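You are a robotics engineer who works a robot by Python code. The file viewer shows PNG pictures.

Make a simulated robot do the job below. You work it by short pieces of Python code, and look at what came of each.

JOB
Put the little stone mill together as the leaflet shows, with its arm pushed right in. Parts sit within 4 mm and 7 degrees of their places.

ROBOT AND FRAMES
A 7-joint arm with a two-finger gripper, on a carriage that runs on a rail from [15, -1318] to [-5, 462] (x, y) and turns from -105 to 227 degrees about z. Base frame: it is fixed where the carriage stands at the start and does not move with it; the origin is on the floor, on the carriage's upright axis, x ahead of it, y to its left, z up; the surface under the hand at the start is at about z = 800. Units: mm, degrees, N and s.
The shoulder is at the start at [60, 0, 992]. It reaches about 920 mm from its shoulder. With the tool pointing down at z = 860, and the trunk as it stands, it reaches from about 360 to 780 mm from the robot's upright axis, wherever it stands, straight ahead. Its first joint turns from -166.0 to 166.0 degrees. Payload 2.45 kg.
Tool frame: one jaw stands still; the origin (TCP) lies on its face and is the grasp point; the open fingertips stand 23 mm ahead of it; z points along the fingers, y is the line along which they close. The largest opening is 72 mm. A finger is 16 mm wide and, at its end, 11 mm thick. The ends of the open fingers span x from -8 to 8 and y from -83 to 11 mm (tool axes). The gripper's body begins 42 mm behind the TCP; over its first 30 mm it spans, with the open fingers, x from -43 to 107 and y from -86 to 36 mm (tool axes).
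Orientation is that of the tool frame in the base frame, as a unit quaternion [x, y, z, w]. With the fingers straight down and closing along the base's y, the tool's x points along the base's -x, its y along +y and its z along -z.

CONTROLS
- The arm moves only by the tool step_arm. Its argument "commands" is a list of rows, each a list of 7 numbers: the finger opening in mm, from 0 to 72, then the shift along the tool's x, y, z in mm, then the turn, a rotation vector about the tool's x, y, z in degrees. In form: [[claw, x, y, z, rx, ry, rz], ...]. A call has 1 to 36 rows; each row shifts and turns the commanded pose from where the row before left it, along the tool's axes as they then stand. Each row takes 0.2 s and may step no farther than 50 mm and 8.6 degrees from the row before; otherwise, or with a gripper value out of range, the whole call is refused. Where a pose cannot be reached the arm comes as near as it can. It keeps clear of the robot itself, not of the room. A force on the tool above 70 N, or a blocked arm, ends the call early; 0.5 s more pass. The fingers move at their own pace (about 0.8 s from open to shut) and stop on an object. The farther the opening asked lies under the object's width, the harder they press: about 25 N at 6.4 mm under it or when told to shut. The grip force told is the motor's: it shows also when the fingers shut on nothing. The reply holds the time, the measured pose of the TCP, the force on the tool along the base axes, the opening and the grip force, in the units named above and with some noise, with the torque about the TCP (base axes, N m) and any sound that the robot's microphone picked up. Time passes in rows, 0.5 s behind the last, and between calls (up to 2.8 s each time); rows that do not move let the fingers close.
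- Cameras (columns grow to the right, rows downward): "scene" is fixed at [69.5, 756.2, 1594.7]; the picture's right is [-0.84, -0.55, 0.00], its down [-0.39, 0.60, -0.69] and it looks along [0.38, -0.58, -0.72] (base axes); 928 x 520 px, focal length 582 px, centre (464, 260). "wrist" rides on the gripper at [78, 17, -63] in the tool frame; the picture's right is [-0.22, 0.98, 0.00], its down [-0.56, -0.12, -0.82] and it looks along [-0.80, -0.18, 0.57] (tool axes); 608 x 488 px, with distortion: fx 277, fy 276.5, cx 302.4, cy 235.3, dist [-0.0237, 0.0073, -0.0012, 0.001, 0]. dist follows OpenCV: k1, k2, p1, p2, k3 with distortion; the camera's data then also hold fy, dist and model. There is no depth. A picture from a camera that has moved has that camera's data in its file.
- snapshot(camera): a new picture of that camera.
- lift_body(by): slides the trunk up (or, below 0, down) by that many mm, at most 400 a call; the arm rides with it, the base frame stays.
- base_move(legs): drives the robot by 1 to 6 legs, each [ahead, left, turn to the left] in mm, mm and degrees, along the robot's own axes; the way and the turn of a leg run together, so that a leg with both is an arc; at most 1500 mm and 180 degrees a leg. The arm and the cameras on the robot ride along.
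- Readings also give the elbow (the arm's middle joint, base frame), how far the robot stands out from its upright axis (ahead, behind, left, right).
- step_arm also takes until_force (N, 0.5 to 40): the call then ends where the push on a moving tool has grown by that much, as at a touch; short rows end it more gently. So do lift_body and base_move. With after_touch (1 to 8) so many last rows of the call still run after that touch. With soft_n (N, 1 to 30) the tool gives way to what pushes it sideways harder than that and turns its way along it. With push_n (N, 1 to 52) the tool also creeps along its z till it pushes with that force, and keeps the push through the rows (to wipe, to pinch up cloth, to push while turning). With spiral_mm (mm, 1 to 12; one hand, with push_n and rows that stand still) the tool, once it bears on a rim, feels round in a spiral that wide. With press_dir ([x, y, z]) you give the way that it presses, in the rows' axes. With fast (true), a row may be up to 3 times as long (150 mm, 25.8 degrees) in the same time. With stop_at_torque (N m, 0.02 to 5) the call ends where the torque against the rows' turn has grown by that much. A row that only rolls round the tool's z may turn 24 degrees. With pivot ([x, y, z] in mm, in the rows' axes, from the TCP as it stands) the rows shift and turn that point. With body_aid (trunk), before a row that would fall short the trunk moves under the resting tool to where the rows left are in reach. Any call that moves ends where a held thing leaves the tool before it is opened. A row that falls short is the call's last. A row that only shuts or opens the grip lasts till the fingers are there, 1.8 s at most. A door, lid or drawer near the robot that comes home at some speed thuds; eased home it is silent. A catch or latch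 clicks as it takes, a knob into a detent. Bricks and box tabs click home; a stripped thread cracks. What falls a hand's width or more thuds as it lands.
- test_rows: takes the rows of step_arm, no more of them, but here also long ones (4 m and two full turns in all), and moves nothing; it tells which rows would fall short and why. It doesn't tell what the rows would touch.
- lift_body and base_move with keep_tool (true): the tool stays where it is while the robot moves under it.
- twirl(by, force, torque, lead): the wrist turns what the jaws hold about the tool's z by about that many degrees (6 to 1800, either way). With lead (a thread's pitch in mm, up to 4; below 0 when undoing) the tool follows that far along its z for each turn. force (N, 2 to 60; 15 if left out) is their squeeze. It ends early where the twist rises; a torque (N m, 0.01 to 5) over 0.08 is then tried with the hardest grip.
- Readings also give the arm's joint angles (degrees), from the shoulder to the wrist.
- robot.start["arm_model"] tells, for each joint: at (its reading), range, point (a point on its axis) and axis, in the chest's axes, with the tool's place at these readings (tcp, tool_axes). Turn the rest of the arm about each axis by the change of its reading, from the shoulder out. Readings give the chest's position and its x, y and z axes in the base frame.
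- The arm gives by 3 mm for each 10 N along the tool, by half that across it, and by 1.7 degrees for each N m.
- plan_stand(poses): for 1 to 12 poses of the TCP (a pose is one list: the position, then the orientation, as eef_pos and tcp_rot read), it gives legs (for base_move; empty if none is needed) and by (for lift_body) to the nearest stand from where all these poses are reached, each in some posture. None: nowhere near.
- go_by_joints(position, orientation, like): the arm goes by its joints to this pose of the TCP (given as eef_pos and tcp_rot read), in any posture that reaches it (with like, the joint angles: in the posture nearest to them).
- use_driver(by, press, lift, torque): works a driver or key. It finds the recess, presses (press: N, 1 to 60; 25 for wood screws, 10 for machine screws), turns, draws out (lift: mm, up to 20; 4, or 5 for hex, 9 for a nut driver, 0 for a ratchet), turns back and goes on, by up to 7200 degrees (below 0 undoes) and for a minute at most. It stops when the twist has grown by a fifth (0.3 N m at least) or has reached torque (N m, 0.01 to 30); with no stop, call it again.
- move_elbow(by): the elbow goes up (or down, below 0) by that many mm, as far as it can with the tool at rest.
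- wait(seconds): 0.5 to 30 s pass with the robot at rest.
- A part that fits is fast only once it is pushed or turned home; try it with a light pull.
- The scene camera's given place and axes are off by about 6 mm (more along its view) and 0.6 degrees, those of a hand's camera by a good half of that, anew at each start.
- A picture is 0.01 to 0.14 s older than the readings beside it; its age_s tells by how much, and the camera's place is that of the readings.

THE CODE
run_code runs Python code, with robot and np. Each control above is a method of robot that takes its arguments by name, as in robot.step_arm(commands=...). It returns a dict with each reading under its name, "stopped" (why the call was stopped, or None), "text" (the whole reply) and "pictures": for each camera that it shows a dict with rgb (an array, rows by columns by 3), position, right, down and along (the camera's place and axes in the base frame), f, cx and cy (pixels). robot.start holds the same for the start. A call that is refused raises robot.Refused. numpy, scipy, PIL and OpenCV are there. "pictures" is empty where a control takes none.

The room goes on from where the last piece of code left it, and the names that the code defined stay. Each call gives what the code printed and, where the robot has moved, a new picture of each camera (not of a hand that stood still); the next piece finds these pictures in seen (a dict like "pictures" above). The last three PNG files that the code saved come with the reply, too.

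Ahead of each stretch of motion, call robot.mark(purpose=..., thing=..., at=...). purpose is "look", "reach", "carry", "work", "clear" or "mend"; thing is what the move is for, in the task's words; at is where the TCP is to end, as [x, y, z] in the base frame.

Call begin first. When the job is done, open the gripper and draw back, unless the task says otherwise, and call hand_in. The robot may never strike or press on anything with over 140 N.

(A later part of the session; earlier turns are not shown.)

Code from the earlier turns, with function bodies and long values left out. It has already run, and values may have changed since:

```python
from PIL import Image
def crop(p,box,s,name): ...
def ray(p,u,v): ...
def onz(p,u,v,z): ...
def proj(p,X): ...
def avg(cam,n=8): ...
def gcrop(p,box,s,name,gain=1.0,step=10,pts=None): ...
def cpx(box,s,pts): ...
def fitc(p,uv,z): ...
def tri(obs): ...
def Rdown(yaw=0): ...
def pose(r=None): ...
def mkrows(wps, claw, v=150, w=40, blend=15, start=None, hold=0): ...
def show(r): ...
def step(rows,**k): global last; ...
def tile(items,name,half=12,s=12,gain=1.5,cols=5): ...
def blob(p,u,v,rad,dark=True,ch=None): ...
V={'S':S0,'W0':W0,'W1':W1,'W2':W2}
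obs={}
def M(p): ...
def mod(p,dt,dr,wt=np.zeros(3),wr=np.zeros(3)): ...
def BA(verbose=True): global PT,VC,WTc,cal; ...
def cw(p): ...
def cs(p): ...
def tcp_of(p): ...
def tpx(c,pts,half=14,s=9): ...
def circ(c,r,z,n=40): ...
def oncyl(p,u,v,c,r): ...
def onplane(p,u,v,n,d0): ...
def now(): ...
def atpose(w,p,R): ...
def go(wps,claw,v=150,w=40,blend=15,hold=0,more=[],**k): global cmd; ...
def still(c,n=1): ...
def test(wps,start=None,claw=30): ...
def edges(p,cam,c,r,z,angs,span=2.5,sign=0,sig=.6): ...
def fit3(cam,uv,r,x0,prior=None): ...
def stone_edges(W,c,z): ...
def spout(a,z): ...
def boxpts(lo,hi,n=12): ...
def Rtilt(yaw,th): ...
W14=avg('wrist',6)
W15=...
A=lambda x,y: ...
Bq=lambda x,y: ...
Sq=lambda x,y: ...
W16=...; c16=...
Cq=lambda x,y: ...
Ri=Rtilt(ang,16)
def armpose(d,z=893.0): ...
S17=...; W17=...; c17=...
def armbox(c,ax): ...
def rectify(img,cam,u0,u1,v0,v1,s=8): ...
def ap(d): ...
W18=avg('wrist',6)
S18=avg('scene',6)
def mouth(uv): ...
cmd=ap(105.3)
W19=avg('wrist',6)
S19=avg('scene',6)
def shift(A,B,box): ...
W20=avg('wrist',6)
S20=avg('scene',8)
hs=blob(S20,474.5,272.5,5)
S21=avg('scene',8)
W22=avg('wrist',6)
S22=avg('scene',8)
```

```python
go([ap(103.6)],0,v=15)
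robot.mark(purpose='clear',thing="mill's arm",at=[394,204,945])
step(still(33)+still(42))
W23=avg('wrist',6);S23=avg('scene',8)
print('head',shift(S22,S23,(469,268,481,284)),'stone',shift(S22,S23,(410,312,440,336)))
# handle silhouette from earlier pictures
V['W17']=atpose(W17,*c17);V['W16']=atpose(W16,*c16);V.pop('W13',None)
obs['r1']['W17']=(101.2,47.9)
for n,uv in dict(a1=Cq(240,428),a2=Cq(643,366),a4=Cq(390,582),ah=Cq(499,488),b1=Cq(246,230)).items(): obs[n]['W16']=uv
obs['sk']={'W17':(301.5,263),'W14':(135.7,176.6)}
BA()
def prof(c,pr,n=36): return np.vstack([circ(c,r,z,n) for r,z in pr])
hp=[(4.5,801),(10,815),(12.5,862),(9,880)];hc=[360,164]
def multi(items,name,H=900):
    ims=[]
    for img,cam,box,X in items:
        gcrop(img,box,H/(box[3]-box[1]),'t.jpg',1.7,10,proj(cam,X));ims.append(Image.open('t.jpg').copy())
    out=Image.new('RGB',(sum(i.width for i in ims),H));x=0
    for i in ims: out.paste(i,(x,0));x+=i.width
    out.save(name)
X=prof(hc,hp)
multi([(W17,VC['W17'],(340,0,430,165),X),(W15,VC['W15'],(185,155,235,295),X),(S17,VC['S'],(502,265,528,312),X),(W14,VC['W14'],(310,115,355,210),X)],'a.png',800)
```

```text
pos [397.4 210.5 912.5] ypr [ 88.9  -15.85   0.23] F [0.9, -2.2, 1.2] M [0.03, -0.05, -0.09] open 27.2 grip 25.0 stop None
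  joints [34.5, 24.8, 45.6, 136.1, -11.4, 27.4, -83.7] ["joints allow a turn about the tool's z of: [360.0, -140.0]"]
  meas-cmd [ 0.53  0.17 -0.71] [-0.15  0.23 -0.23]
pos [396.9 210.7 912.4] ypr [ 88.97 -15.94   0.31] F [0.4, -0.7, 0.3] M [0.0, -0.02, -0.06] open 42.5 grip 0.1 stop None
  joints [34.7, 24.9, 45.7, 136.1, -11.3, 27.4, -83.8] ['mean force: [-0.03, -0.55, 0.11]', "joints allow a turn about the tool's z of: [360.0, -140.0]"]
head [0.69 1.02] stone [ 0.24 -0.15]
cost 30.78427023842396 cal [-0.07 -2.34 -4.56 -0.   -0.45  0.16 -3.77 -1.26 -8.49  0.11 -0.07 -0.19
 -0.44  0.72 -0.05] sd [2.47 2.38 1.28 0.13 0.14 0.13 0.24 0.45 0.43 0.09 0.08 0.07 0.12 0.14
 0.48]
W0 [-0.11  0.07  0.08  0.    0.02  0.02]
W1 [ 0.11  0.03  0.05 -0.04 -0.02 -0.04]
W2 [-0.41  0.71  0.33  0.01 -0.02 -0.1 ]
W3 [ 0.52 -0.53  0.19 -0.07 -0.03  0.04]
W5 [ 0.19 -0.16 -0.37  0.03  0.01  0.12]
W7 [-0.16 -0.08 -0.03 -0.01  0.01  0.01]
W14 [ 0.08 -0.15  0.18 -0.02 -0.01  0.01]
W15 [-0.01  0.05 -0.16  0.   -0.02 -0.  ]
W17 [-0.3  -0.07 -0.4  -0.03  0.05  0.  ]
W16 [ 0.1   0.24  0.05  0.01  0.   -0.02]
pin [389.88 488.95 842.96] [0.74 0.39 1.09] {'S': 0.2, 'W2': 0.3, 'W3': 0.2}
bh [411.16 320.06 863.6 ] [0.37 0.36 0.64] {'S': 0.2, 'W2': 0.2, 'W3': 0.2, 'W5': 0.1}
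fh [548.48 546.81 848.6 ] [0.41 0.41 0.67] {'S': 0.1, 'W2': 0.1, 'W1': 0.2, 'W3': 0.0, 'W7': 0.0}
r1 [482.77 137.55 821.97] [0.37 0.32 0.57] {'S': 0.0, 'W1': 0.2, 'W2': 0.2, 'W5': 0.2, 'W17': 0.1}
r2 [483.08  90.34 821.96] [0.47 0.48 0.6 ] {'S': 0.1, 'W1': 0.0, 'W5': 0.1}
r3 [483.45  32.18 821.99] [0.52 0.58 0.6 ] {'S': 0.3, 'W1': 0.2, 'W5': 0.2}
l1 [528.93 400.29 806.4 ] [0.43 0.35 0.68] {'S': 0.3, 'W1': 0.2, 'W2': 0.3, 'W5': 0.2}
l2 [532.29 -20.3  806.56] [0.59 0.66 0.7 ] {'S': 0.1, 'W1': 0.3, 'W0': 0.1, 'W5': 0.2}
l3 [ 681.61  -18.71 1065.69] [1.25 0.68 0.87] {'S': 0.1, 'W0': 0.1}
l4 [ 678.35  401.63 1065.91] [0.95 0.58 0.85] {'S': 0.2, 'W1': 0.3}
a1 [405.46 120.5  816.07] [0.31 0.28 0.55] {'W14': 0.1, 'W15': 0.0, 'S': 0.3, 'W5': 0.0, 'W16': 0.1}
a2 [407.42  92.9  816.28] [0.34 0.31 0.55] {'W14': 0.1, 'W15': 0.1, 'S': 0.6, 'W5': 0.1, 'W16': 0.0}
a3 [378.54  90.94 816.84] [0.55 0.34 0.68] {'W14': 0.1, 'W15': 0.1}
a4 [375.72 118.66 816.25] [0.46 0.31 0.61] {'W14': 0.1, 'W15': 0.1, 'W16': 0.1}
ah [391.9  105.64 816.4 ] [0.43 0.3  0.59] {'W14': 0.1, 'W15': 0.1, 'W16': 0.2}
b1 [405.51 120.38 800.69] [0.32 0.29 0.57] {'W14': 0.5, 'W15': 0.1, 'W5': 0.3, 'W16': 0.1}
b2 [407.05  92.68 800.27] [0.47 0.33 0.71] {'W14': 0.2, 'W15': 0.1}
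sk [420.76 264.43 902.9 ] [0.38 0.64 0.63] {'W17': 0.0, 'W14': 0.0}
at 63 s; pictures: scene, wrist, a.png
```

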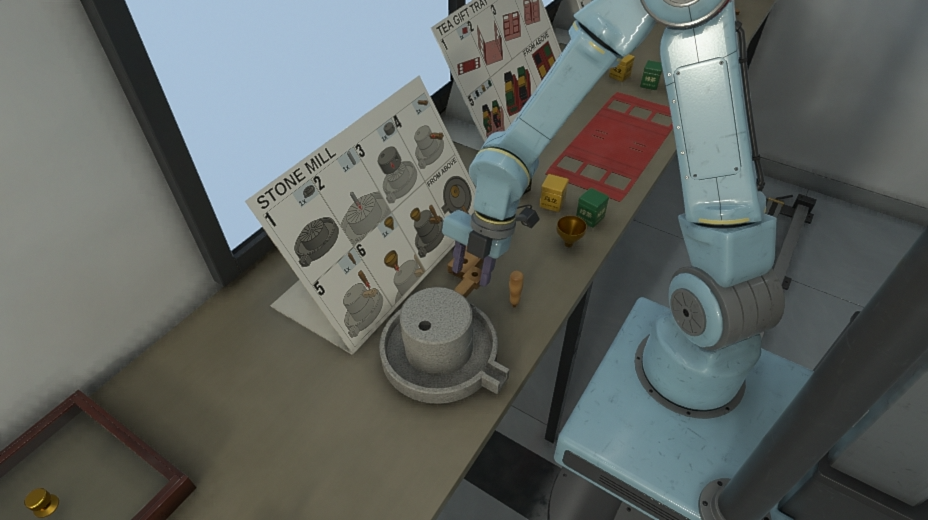

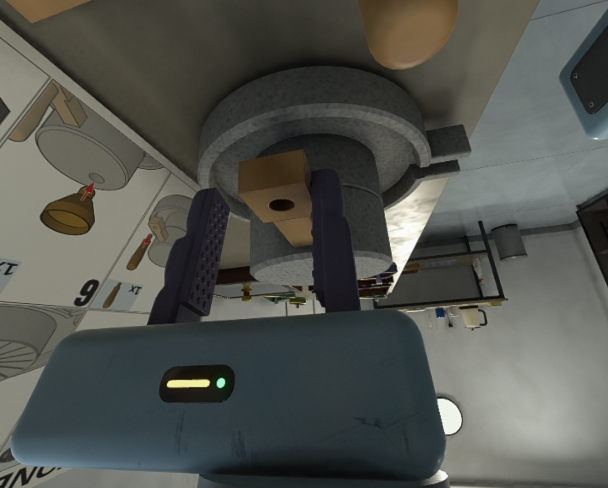

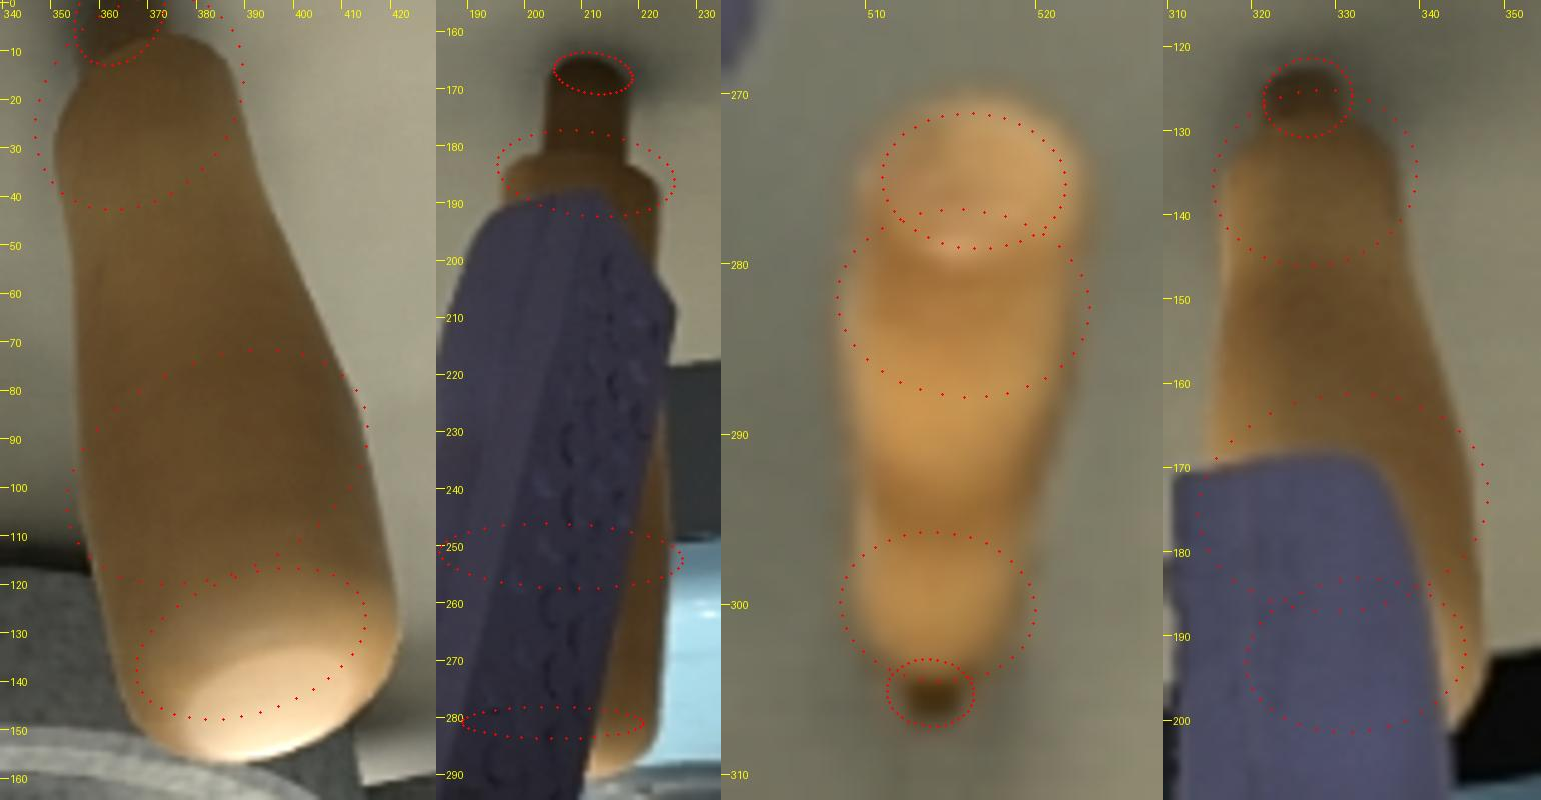

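```python
Rh=Rdown(90);hc=np.array([360,164.4])
robot.mark(purpose='reach',thing='handle',at=[347.5,164.4,868])
p=cmd[0]
wps=[(p+[-3,-1,4],Ri),(p+[-5,-8,30],Ri),([345,164.4,936],Rh),([344.5,164.4,916],Rh)]
t=robot.test_rows(commands=mkrows(wps,42,v=80,w=25,start=cmd))['text'];print(t)
if t.startswith('every'):
    go(wps,42,v=80,w=25,blend=4,hold=1)
    W24=avg('wrist',8);S24=avg('scene',8);c24=cmd;print(tcp_of(W24)[0]-cmd[0])
    hp=[(4.7,801.5),(9,818),(12,860),(10.8,880.5),(7.5,884)];X=prof(hc,hp)
    w=cw(atpose(W24,*cmd))
    multi([(W24,w,(240,75,330,190),X),(W17,VC['W17'],(340,0,430,165),X)],'a.png',900)
```

```text
every row is in reach
pos [345.1 166.  914.2] ypr [89.92 -0.24 -0.08] F [-0.2, -0.1, 0.4] M [0.0, -0.01, 0.01] open 42.5 grip 0.0 stop None
  joints [27.4, 15.1, 36.2, 144.5, -28.7, 28.4, -69.4] ["joints allow a turn about the tool's z of: [360.0, -140.0]"]
  meas-cmd [ 0.6  1.6 -1.8] [ 0.24 -0.08 -0.08]
[-1.48  0.32 -1.23]
at 66 s; pictures: scene, wrist, a.png
```

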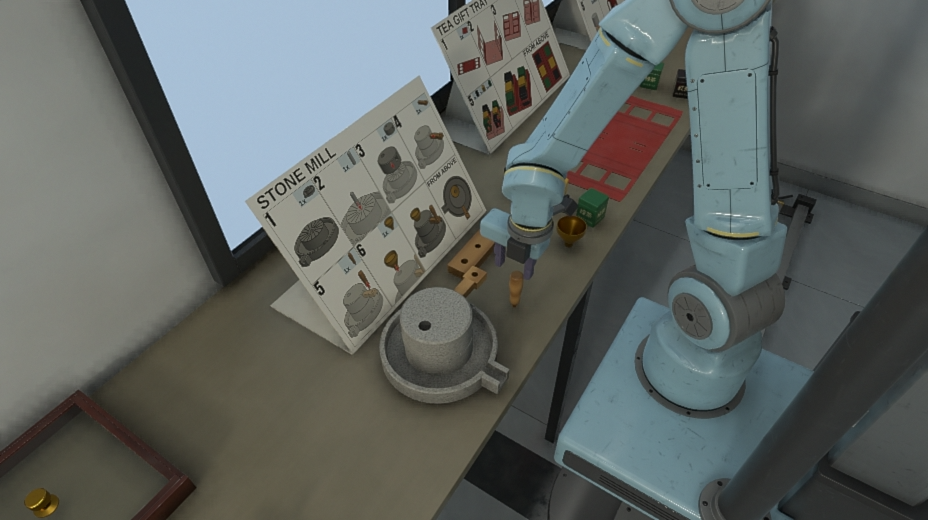

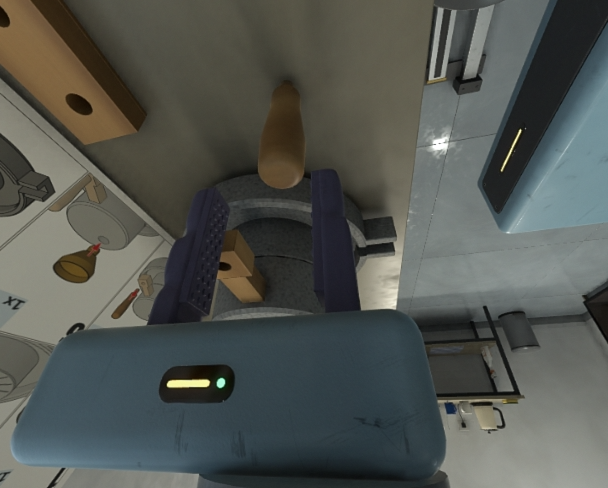

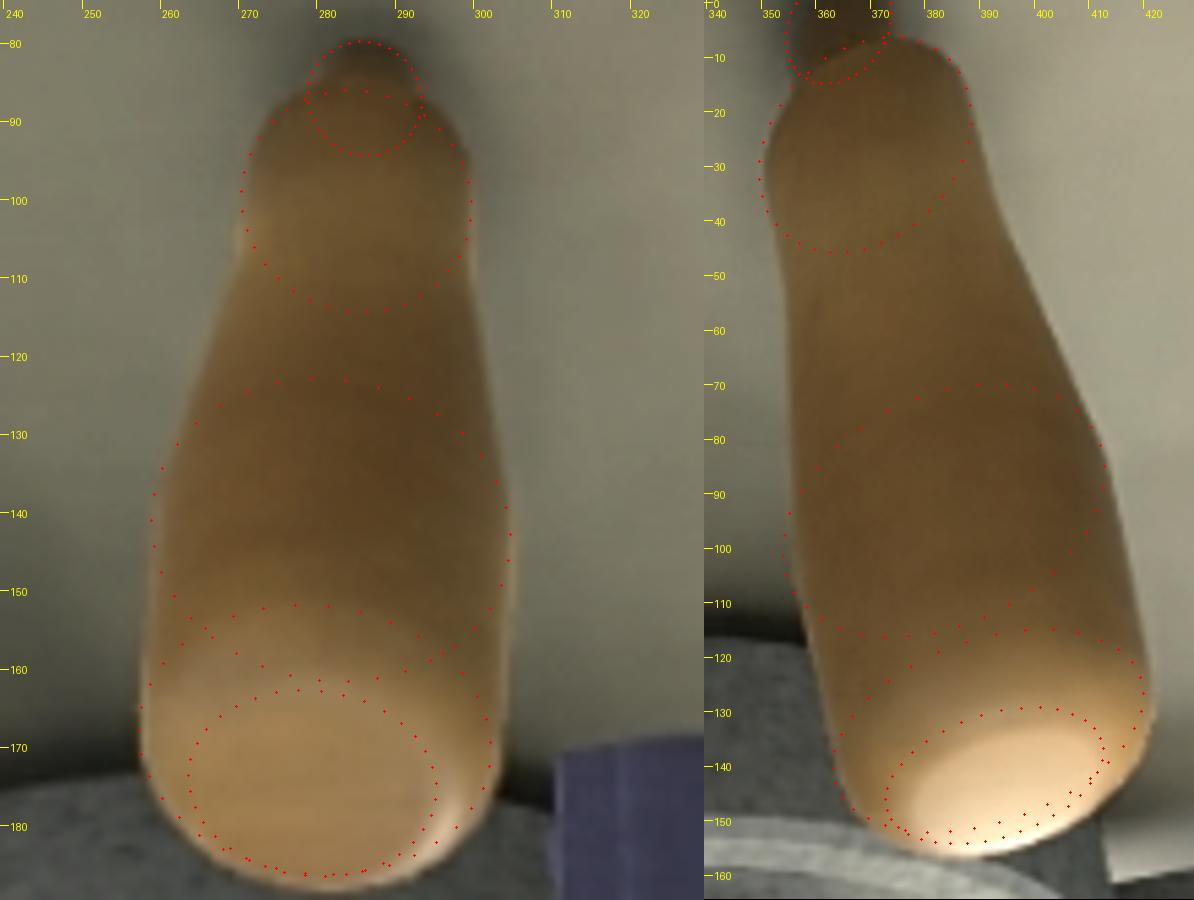

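```python
wps=[([345.3,164.6,871],Rh),([347.4,164.6,868],Rh)]
t=robot.test_rows(commands=mkrows(wps,36,v=45,start=cmd))['text'];print(t)
if t.startswith('every'):
    go(wps,35,v=45,blend=2,more=still(29)+still(25.5)+still(0,3))
    W25=avg('wrist',8);S25=avg('scene',8);c25=cmd
    w=cw(atpose(W25,*cmd))
    multi([(W25,w,(235,100,345,270),X),(S25,VC['S'],(495,255,535,312),X)],'a.png',1000)
```

```text
every row is in reach
pos [347.5 166.4 867.4] ypr [89.92  0.    0.16] F [0.3, -0.6, -0.7] M [-0.01, 0.01, -0.03] open 22.2 grip 25.3 stop None
  joints [15.4, 22.6, 23.4, 146.1, -39.0, 18.3, -54.3] ['mean force: [0.14, -0.03, -0.2]', "joints allow a turn about the tool's z of: [360.0, -150.0]"]
  meas-cmd [ 0.1  1.8 -0.6] [ 0.    0.16 -0.08]
at 70 s; pictures: scene, wrist, a.png
```

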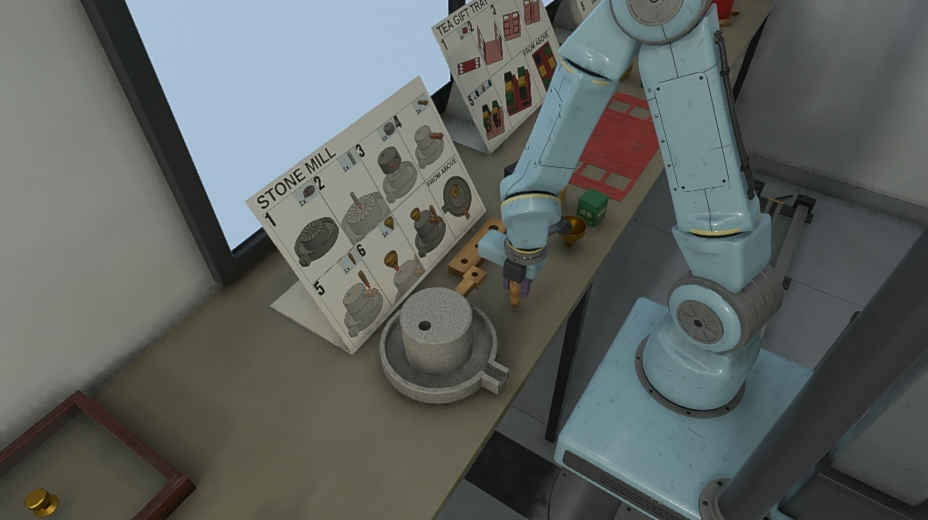

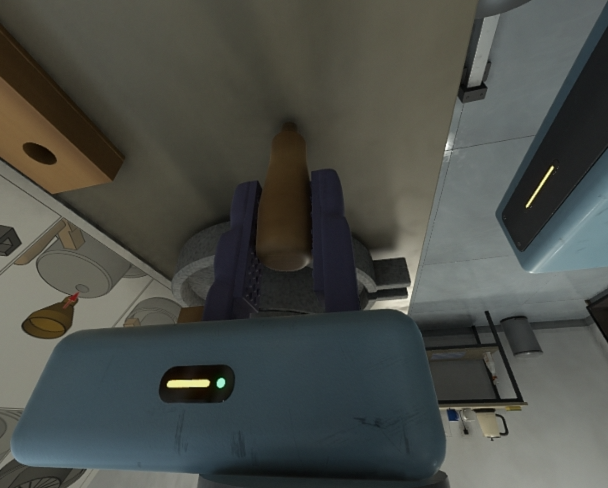

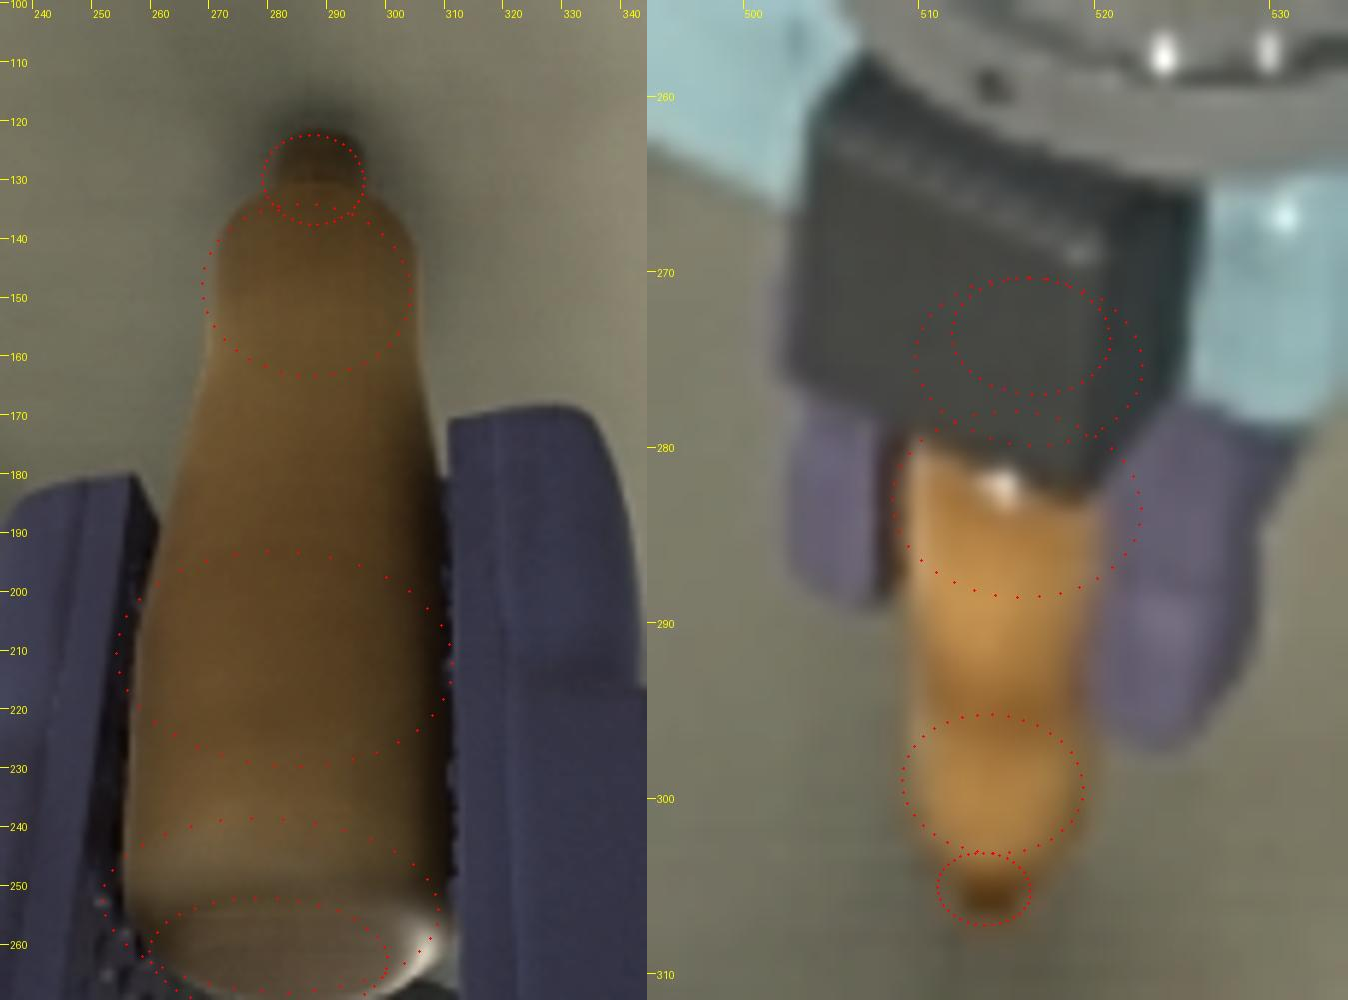

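```python
hs=blob(S24,474.2,274,5);hw=blob(W23,282,204.5,15)
p23=ap(104.3)[0]
ah2,res=tri([(VC['S'],*hs),(cw(atpose(W23,p23,Ri)),*hw)]);print(hs,hw,ah2,res,proj(cw(atpose(W24,*c24)),ah2))
tip_t=np.array([0.6,-12.2,67])
def hp_(dz,o=(0,0)): return (ah2+[o[0],o[1],dz]-Rh.apply(tip_t),Rh)
robot.mark(purpose='carry',thing="handle into the arm's hole",at=[float(x) for x in hp_(-16)[0]])
wps=[([349,166,982],Rh),hp_(20),hp_(7)]
if np.linalg.norm(ah2-[410.5,216,899.5])<4:
    go(wps,0,v=110,blend=7,hold=1)
    W26=avg('wrist',8);S26=avg('scene',10);c26=cmd;print(tcp_of(W26)[0]-cmd[0])
    w=cw(atpose(W26,*cmd));tp=cmd[0]+Rh.apply(tip_t)
    X=np.vstack([circ(ah2,5.5,ah2[2]),circ(tp,4.5,tp[2]+.5),circ(tp,9,tp[2]+16)])
    multi([(W26,w,(255,85,325,165),X),(S26,VC['S'],(460,248,490,290),X)],'a.png',950)
```

```text
(np.float64(474.4281477229238), np.float64(273.91743207041714)) (np.float64(281.3157391949546), np.float64(204.61800222593212)) [410.94 214.9  899.6 ] [array([-0.1, -0.1]), array([ 0.4, -0.2])] [[222.51 265.31]]
pos [399.6 217.7 973.9] ypr [89.92  0.    0.16] F [1.4, 0.0, -1.8] M [0.0, -0.01, -0.02] open 22.2 grip 24.9 stop None
  joints [24.9, 14.6, 42.8, 129.7, -27.6, 47.4, -73.3] ["joints allow a turn about the tool's z of: [270.0, -130.0]"]
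  meas-cmd [0.86 2.2  0.3 ] [ 0.    0.16 -0.08]
[1.48 0.62 0.48]
at 72 s; pictures: scene, wrist, a.png
```

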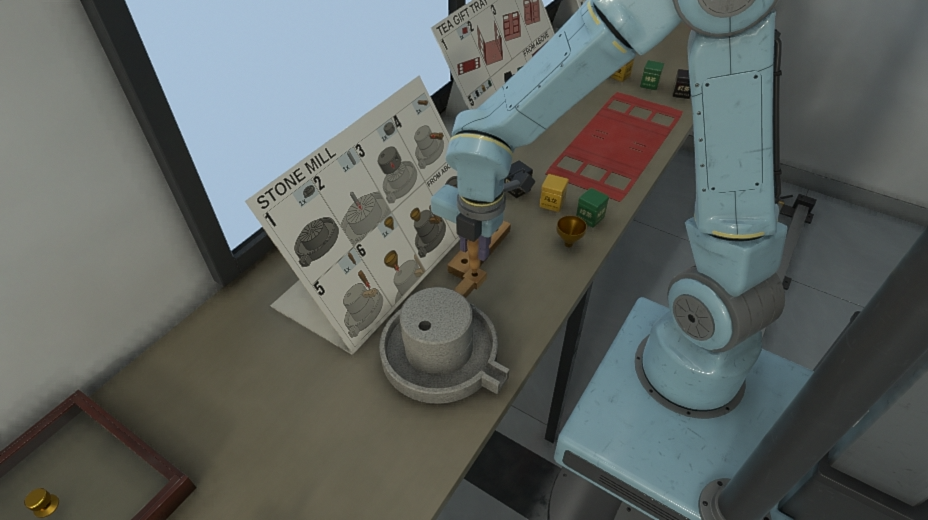

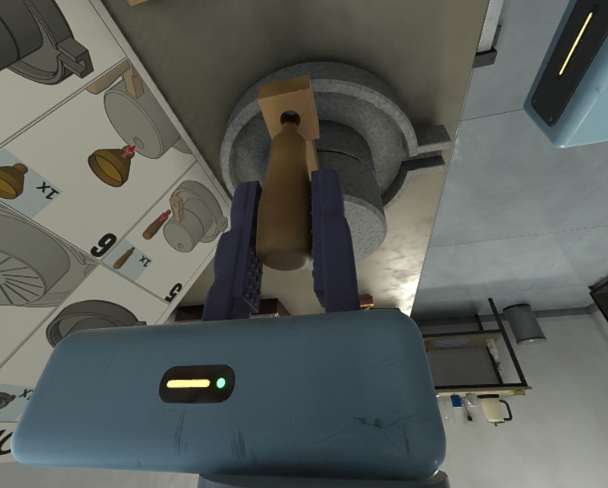

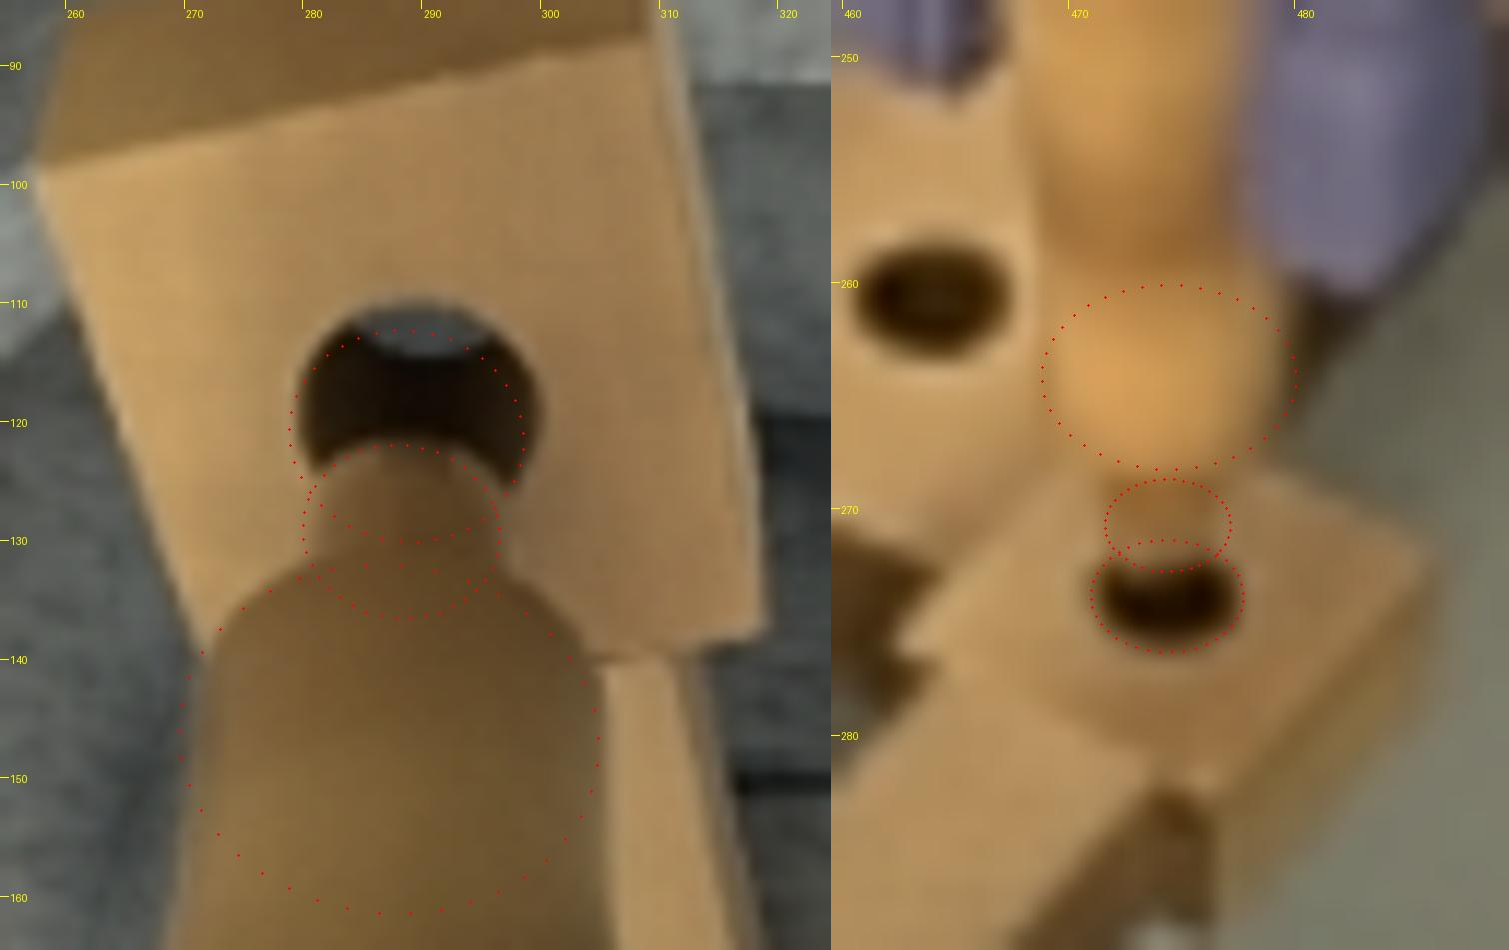

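```python
o=(-.45,-1.0)
go([hp_(3,o),hp_(-17,o)],0,v=11,blend=1,until_force=3.5)
W27=avg('wrist',8);S27=avg('scene',10);print(cmd[0]-hp_(0,o)[0])
w=cw(atpose(W27,*cmd));X=circ(ah2,5.5,ah2[2],4)
multi([(W27,w,(245,95,335,205),X),(S27,VC['S'],(455,248,495,295),X)],'a.png',900)
print('stone',shift(S24,S27,(410,312,440,336)))
```

```text
pos [399.2 215.7 950.6] ypr [89.92  0.    0.  ] F [-0.1, 0.6, 1.6] M [-0.01, 0.01, -0.01] open 22.2 grip 25.0 stop stopped in row 13: the force on the tool changed by as much as was asked; the commanded pose now lies on the row's line, as far along as the tool got
  joints [22.8, 17.2, 40.7, 131.6, -29.9, 42.9, -68.8] ["joints allow a turn about the tool's z of: [360.0, -130.0]", "stopped in row 13: the force on the tool changed by as much as was asked; the commanded pose now lies on the row's line, as far along as the tool got"]
[  0.37   1.25 -15.36]
stone [ 0.02 -0.04]
at 75 s; pictures: scene, wrist, a.png
```

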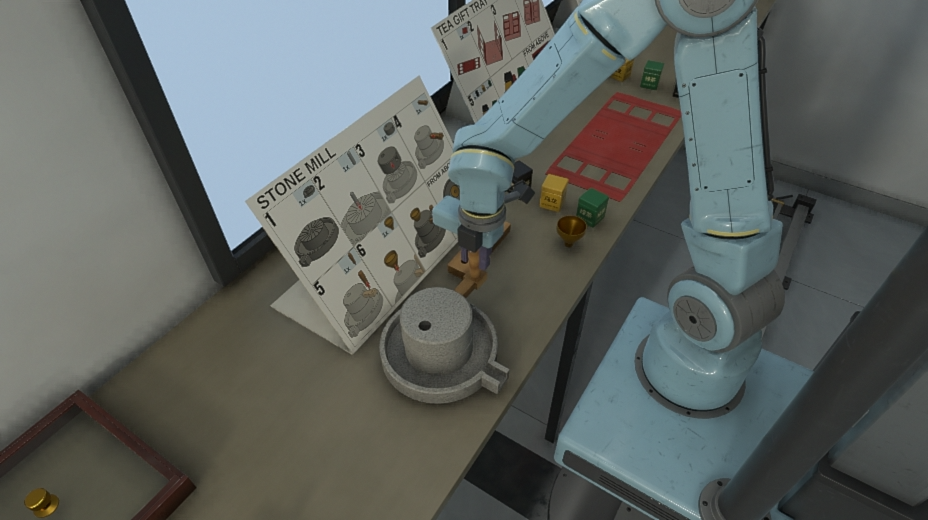

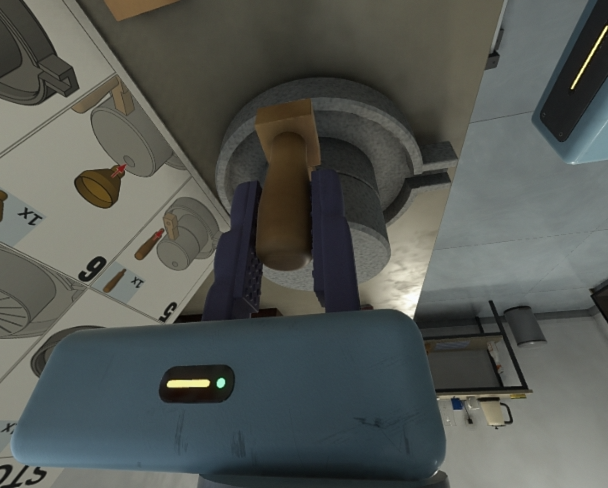

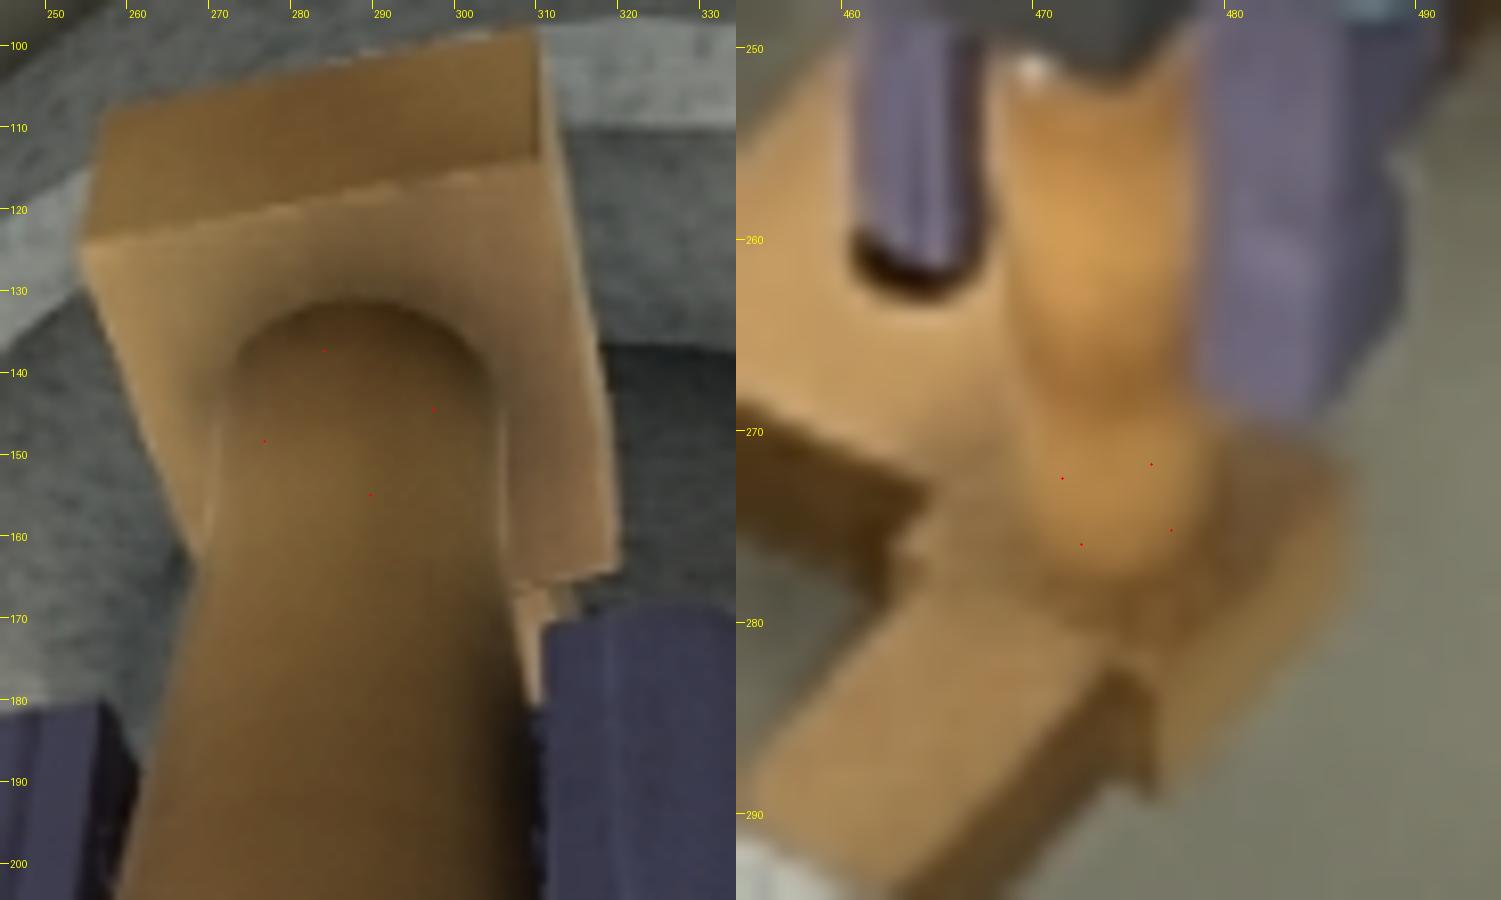

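```python
cmd=(hp_(-15.5,o)[0]+[.4,1.0,0],Rh)
rim15=[Bq(*p) for p in[(1048,453),(1075,467),(1130,468),(1220,455),(1310,427),(1370,395),(1389,368),(1360,352),(1290,352),(1200,368),(1110,402),(1062,432)]]
rimS=[Sq(*p) for p in[(977,205),(1000,155),(1050,130),(1100,125),(1160,142),(1205,185),(1214,215),(1190,262),(1100,286),(1010,260)]]
for z in(850,852,854,856):print(z,fitc(VC['W15'],rim15,z),fitc(VC['S'],rimS,z))
fc=np.array([347.3,-25.5]);fp=[(8.8,801),(8.8,813),(28,845),(28,853.5)];X=prof(fc,fp)
multi([(W15,VC['W15'],(460,115,605,235),X),(S24,VC['S'],(548,205,595,255),X)],'a.png',720)
for n,uv in dict(green=(592,198),yellow=(555,183),black=(517,170)).items():print(n,onz(VC['S'],*uv,852))
p=cmd[0]
wps=[(p+[-3,0,3],Rh),(p+[-5,-2,58],Rh),([318,-20,985],Rh),([312,-25.5,888],Rh)]
test(wps+[([319,-25.5,861],Rh),([319,-25.5,1000],Rh),([310,260,1000],Rh),([385,350,1000],Rh),([385,350,955],Rh)])
```

```text
850 (array([339.86, -32.97,  30.51]), np.float64(1.3012066650133758)) (array([348.24, -28.6 ,  28.05]), np.float64(0.5799914050492091))
852 (array([345.42, -29.29,  29.52]), np.float64(1.259298632828217)) (array([347.49, -26.5 ,  27.97]), np.float64(0.578443957512867))
854 (array([350.98, -25.62,  28.54]), np.float64(1.217390600643044)) (array([346.75, -24.4 ,  27.9 ]), np.float64(0.5768965099764954))
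856 (array([356.55, -21.94,  27.56]), np.float64(1.1754825684578654)) (array([346.  , -22.31,  27.82]), np.float64(0.5753490624401129))
green [ 348.18 -120.18  852.  ]
yellow [ 431.33 -122.86  852.  ]
black [ 517.84 -118.61  852.  ]
every row is in reach
at 75 s; pictures: scene, wrist, a.png
```

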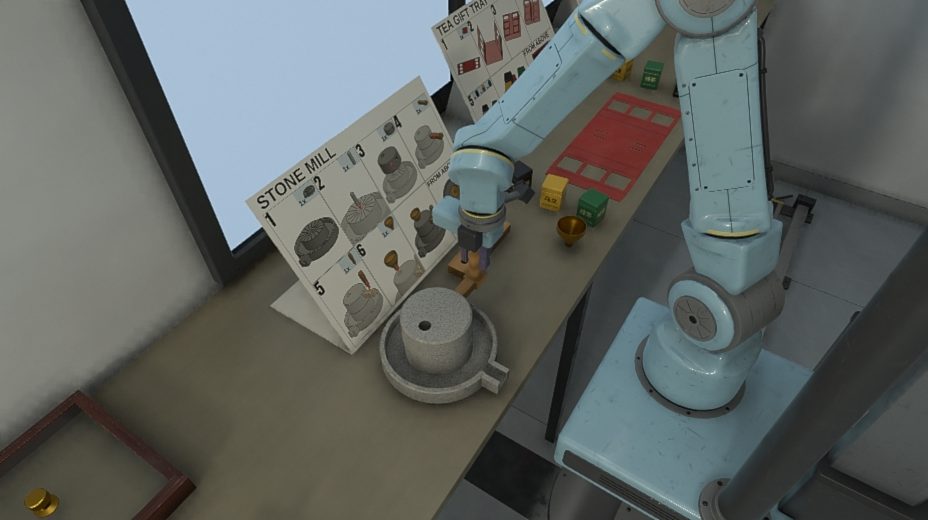

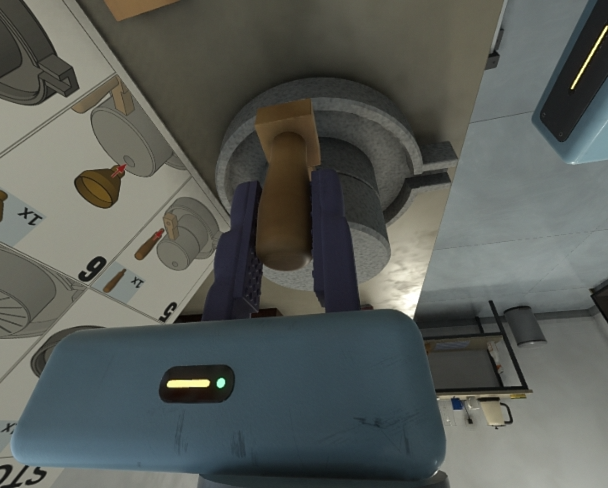

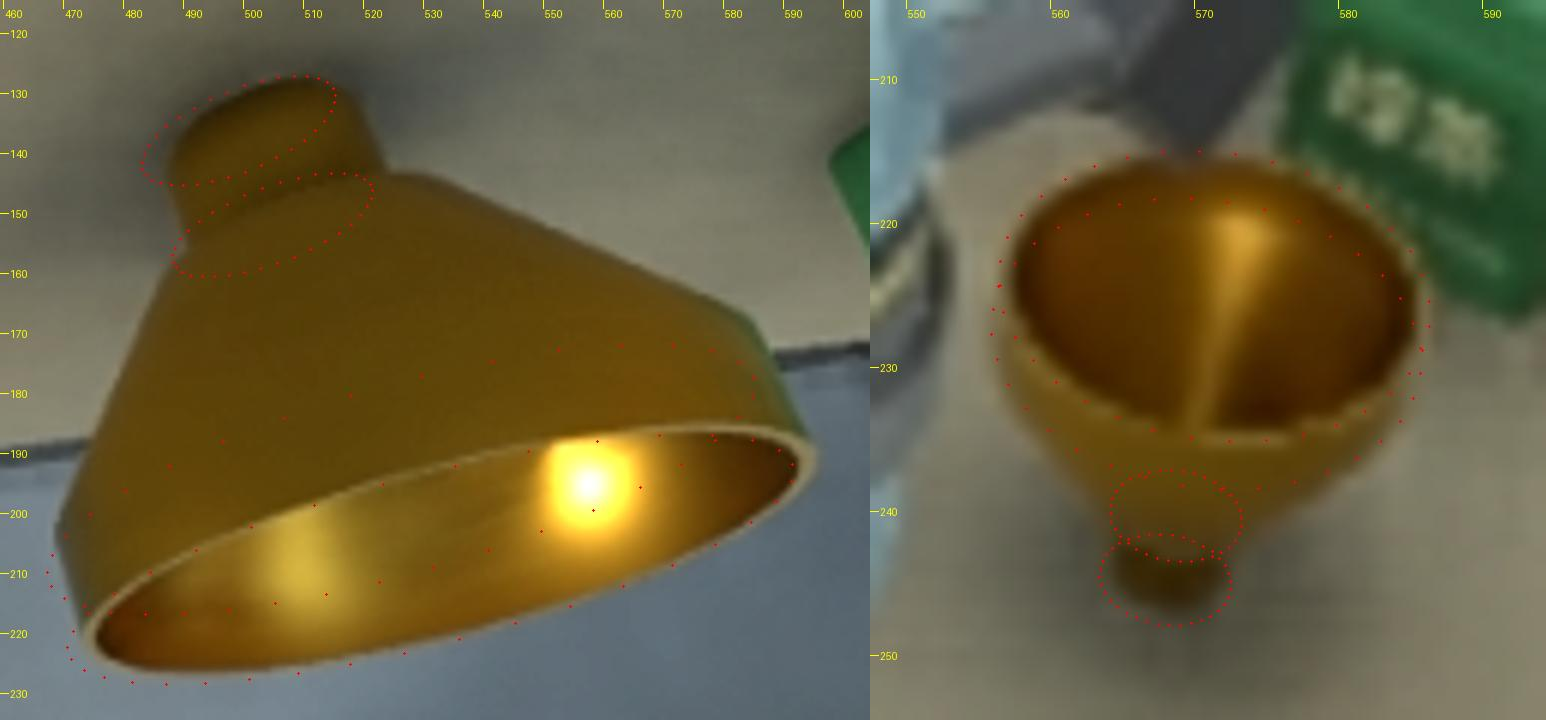

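```python
fc=np.array([348,-27.])
robot.mark(purpose='clear',thing='handle',at=[394,180,960])
step(still(28)+still(40))
robot.mark(purpose='reach',thing='funnel',at=[320,-27,859])
p=cmd[0]
wps=[(p+[-4,-2,2],Rh),(p+[-7,-40,10],Rh),([316,-22,925],Rh),([314,-27,886],Rh)]
go(wps,lambda s:44 if s<.15 else 70,v=130,blend=5,hold=1)
W28=avg('wrist',8);S28=avg('scene',10);c28=cmd;print(tcp_of(W28)[0]-cmd[0])
w=cw(atpose(W28,*cmd));fp=[(8.6,801),(8.6,812),(27.7,841),(27.7,852.5)];X=prof(fc,fp)
Xh=prof(ah2,[(9,900),(12,942),(10.8,962.5),(7.5,966.5)])
multi([(W28,w,(175,85,325,215),X),(S28,VC['S'],(455,232,495,295),Xh)],'a.png',850)
```

```text
pos [399.2 215.7 950.6] ypr [89.92  0.    0.  ] F [-0.7, 0.3, -0.1] M [-0.02, 0.03, 0.01] open 39.9 grip 0.0 stop None
  joints [22.8, 17.2, 40.7, 131.6, -29.9, 42.9, -68.8] ['mean force: [0.2, 0.26, 0.1]', "joints allow a turn about the tool's z of: [360.0, -130.0]"]
pos [312.4 -27.2 886.4] ypr [89.92 -0.16  0.  ] F [0.0, -0.4, 0.3] M [0.01, 0.03, 0.01] open 69.9 grip 0.1 stop None
  joints [55.2, 20.5, 25.1, 143.0, -31.5, 23.5, -102.8] ["joints allow a turn about the tool's z of: [360.0, -100.0]"]
  meas-cmd [-1.6 -0.2  0.4] [ 0.16 -0.   -0.08]
[-1.66  1.21  0.89]
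at 80 s; pictures: scene, wrist, a.png
```

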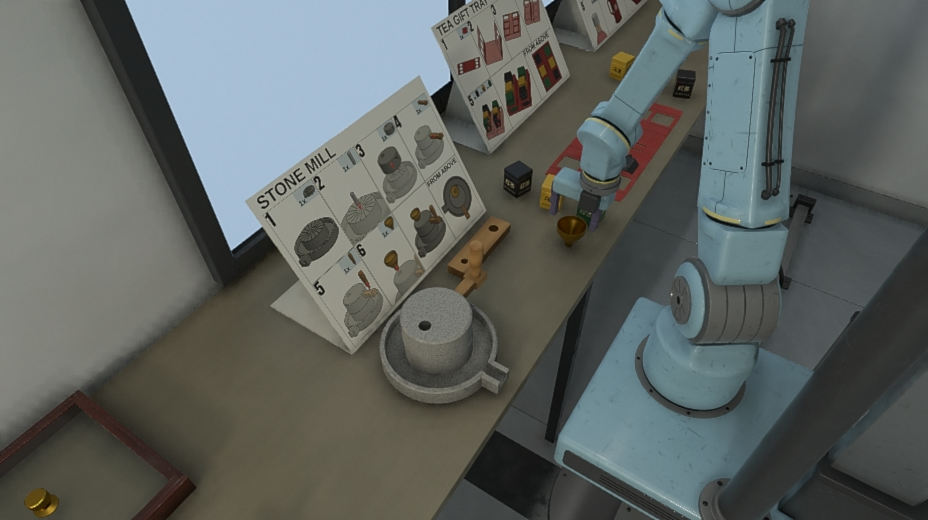

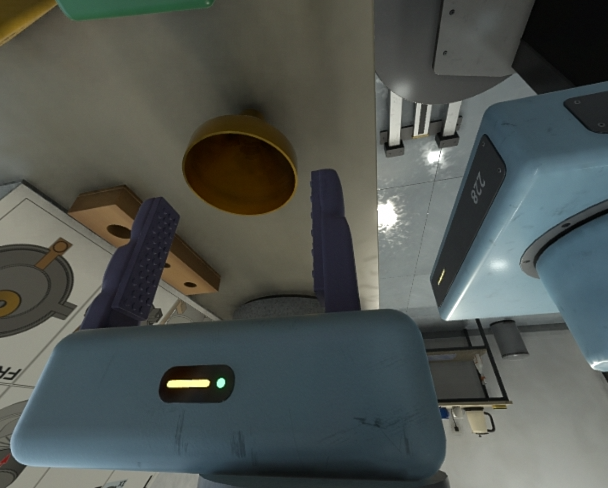

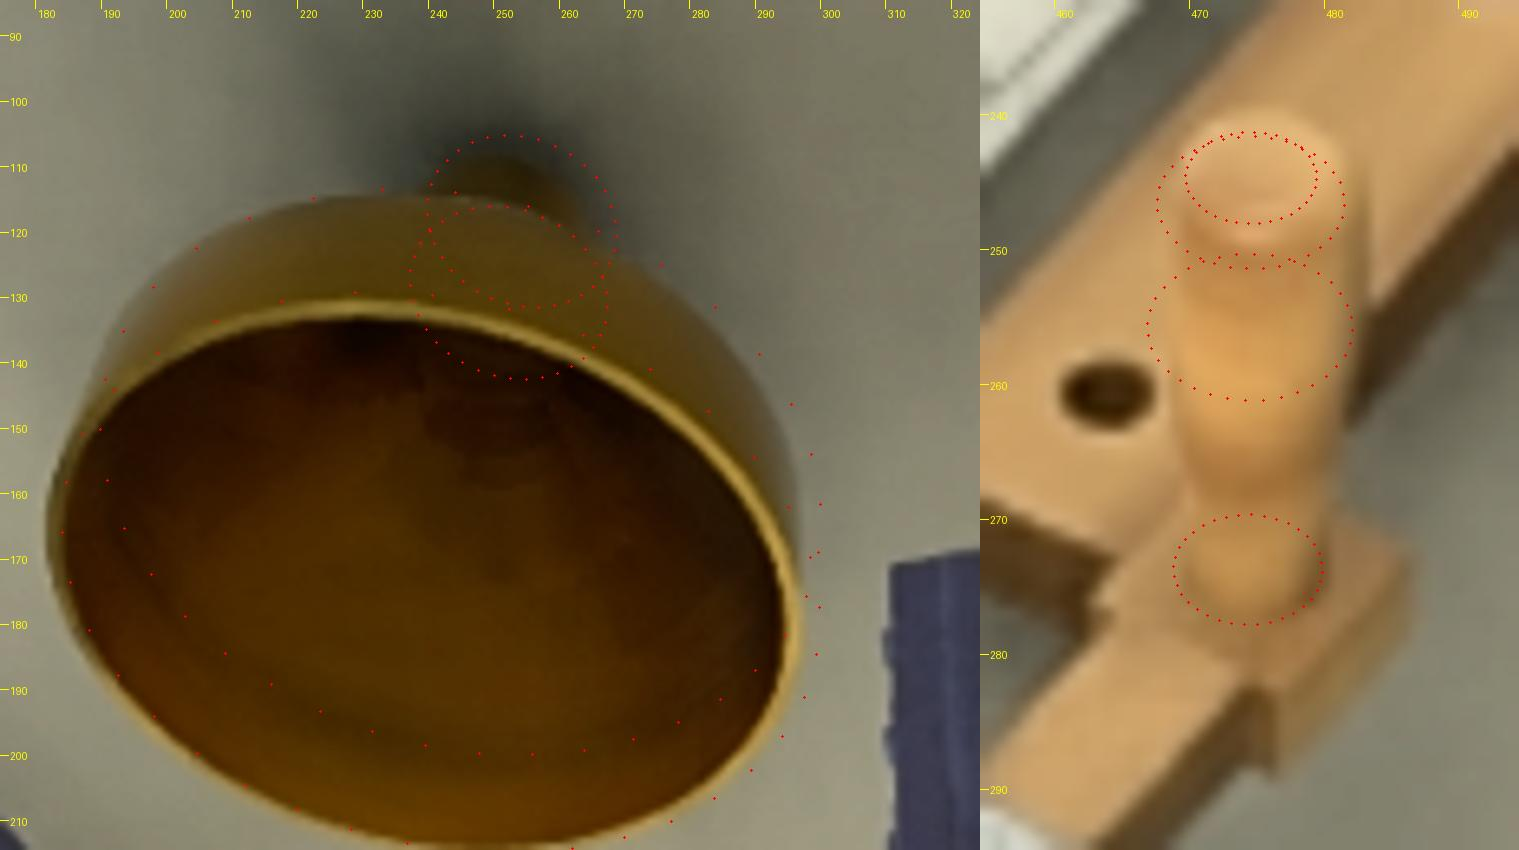

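```python
fc=np.array([349.2,-26.8])
go([([319,-26.8,861],Rh),([321.2,-26.8,858],Rh)],68,v=40,blend=2,more=still(61)+still(57)+still(47,3))
W29=avg('wrist',8);S29=avg('scene',8);c29=cmd
w=cw(atpose(W29,*cmd));X=prof(fc,fp)
multi([(W29,w,(175,120,330,265),X)],'a.png',950)
fh3=onz(VC['S'],*blob(S29,424.5,325.4,9),909.8);print('feed hole',fh3)
```

```text
pos [320.5 -28.5 858.4] ypr [89.92  0.    0.  ] F [0.0, 0.4, 0.3] M [-0.01, 0.01, -0.01] open 54.9 grip 23.8 stop None
  joints [48.7, 25.2, 18.5, 142.7, -35.6, 17.8, -95.7] ['mean force: [0.06, 0.12, -0.14]', "joints allow a turn about the tool's z of: [360.0, -110.0]"]
  meas-cmd [-0.7 -1.7  0.4] [ 0.    0.   -0.08]
feed hole [412.5  350.45 909.8 ]
at 83 s; pictures: scene, wrist, a.png
```

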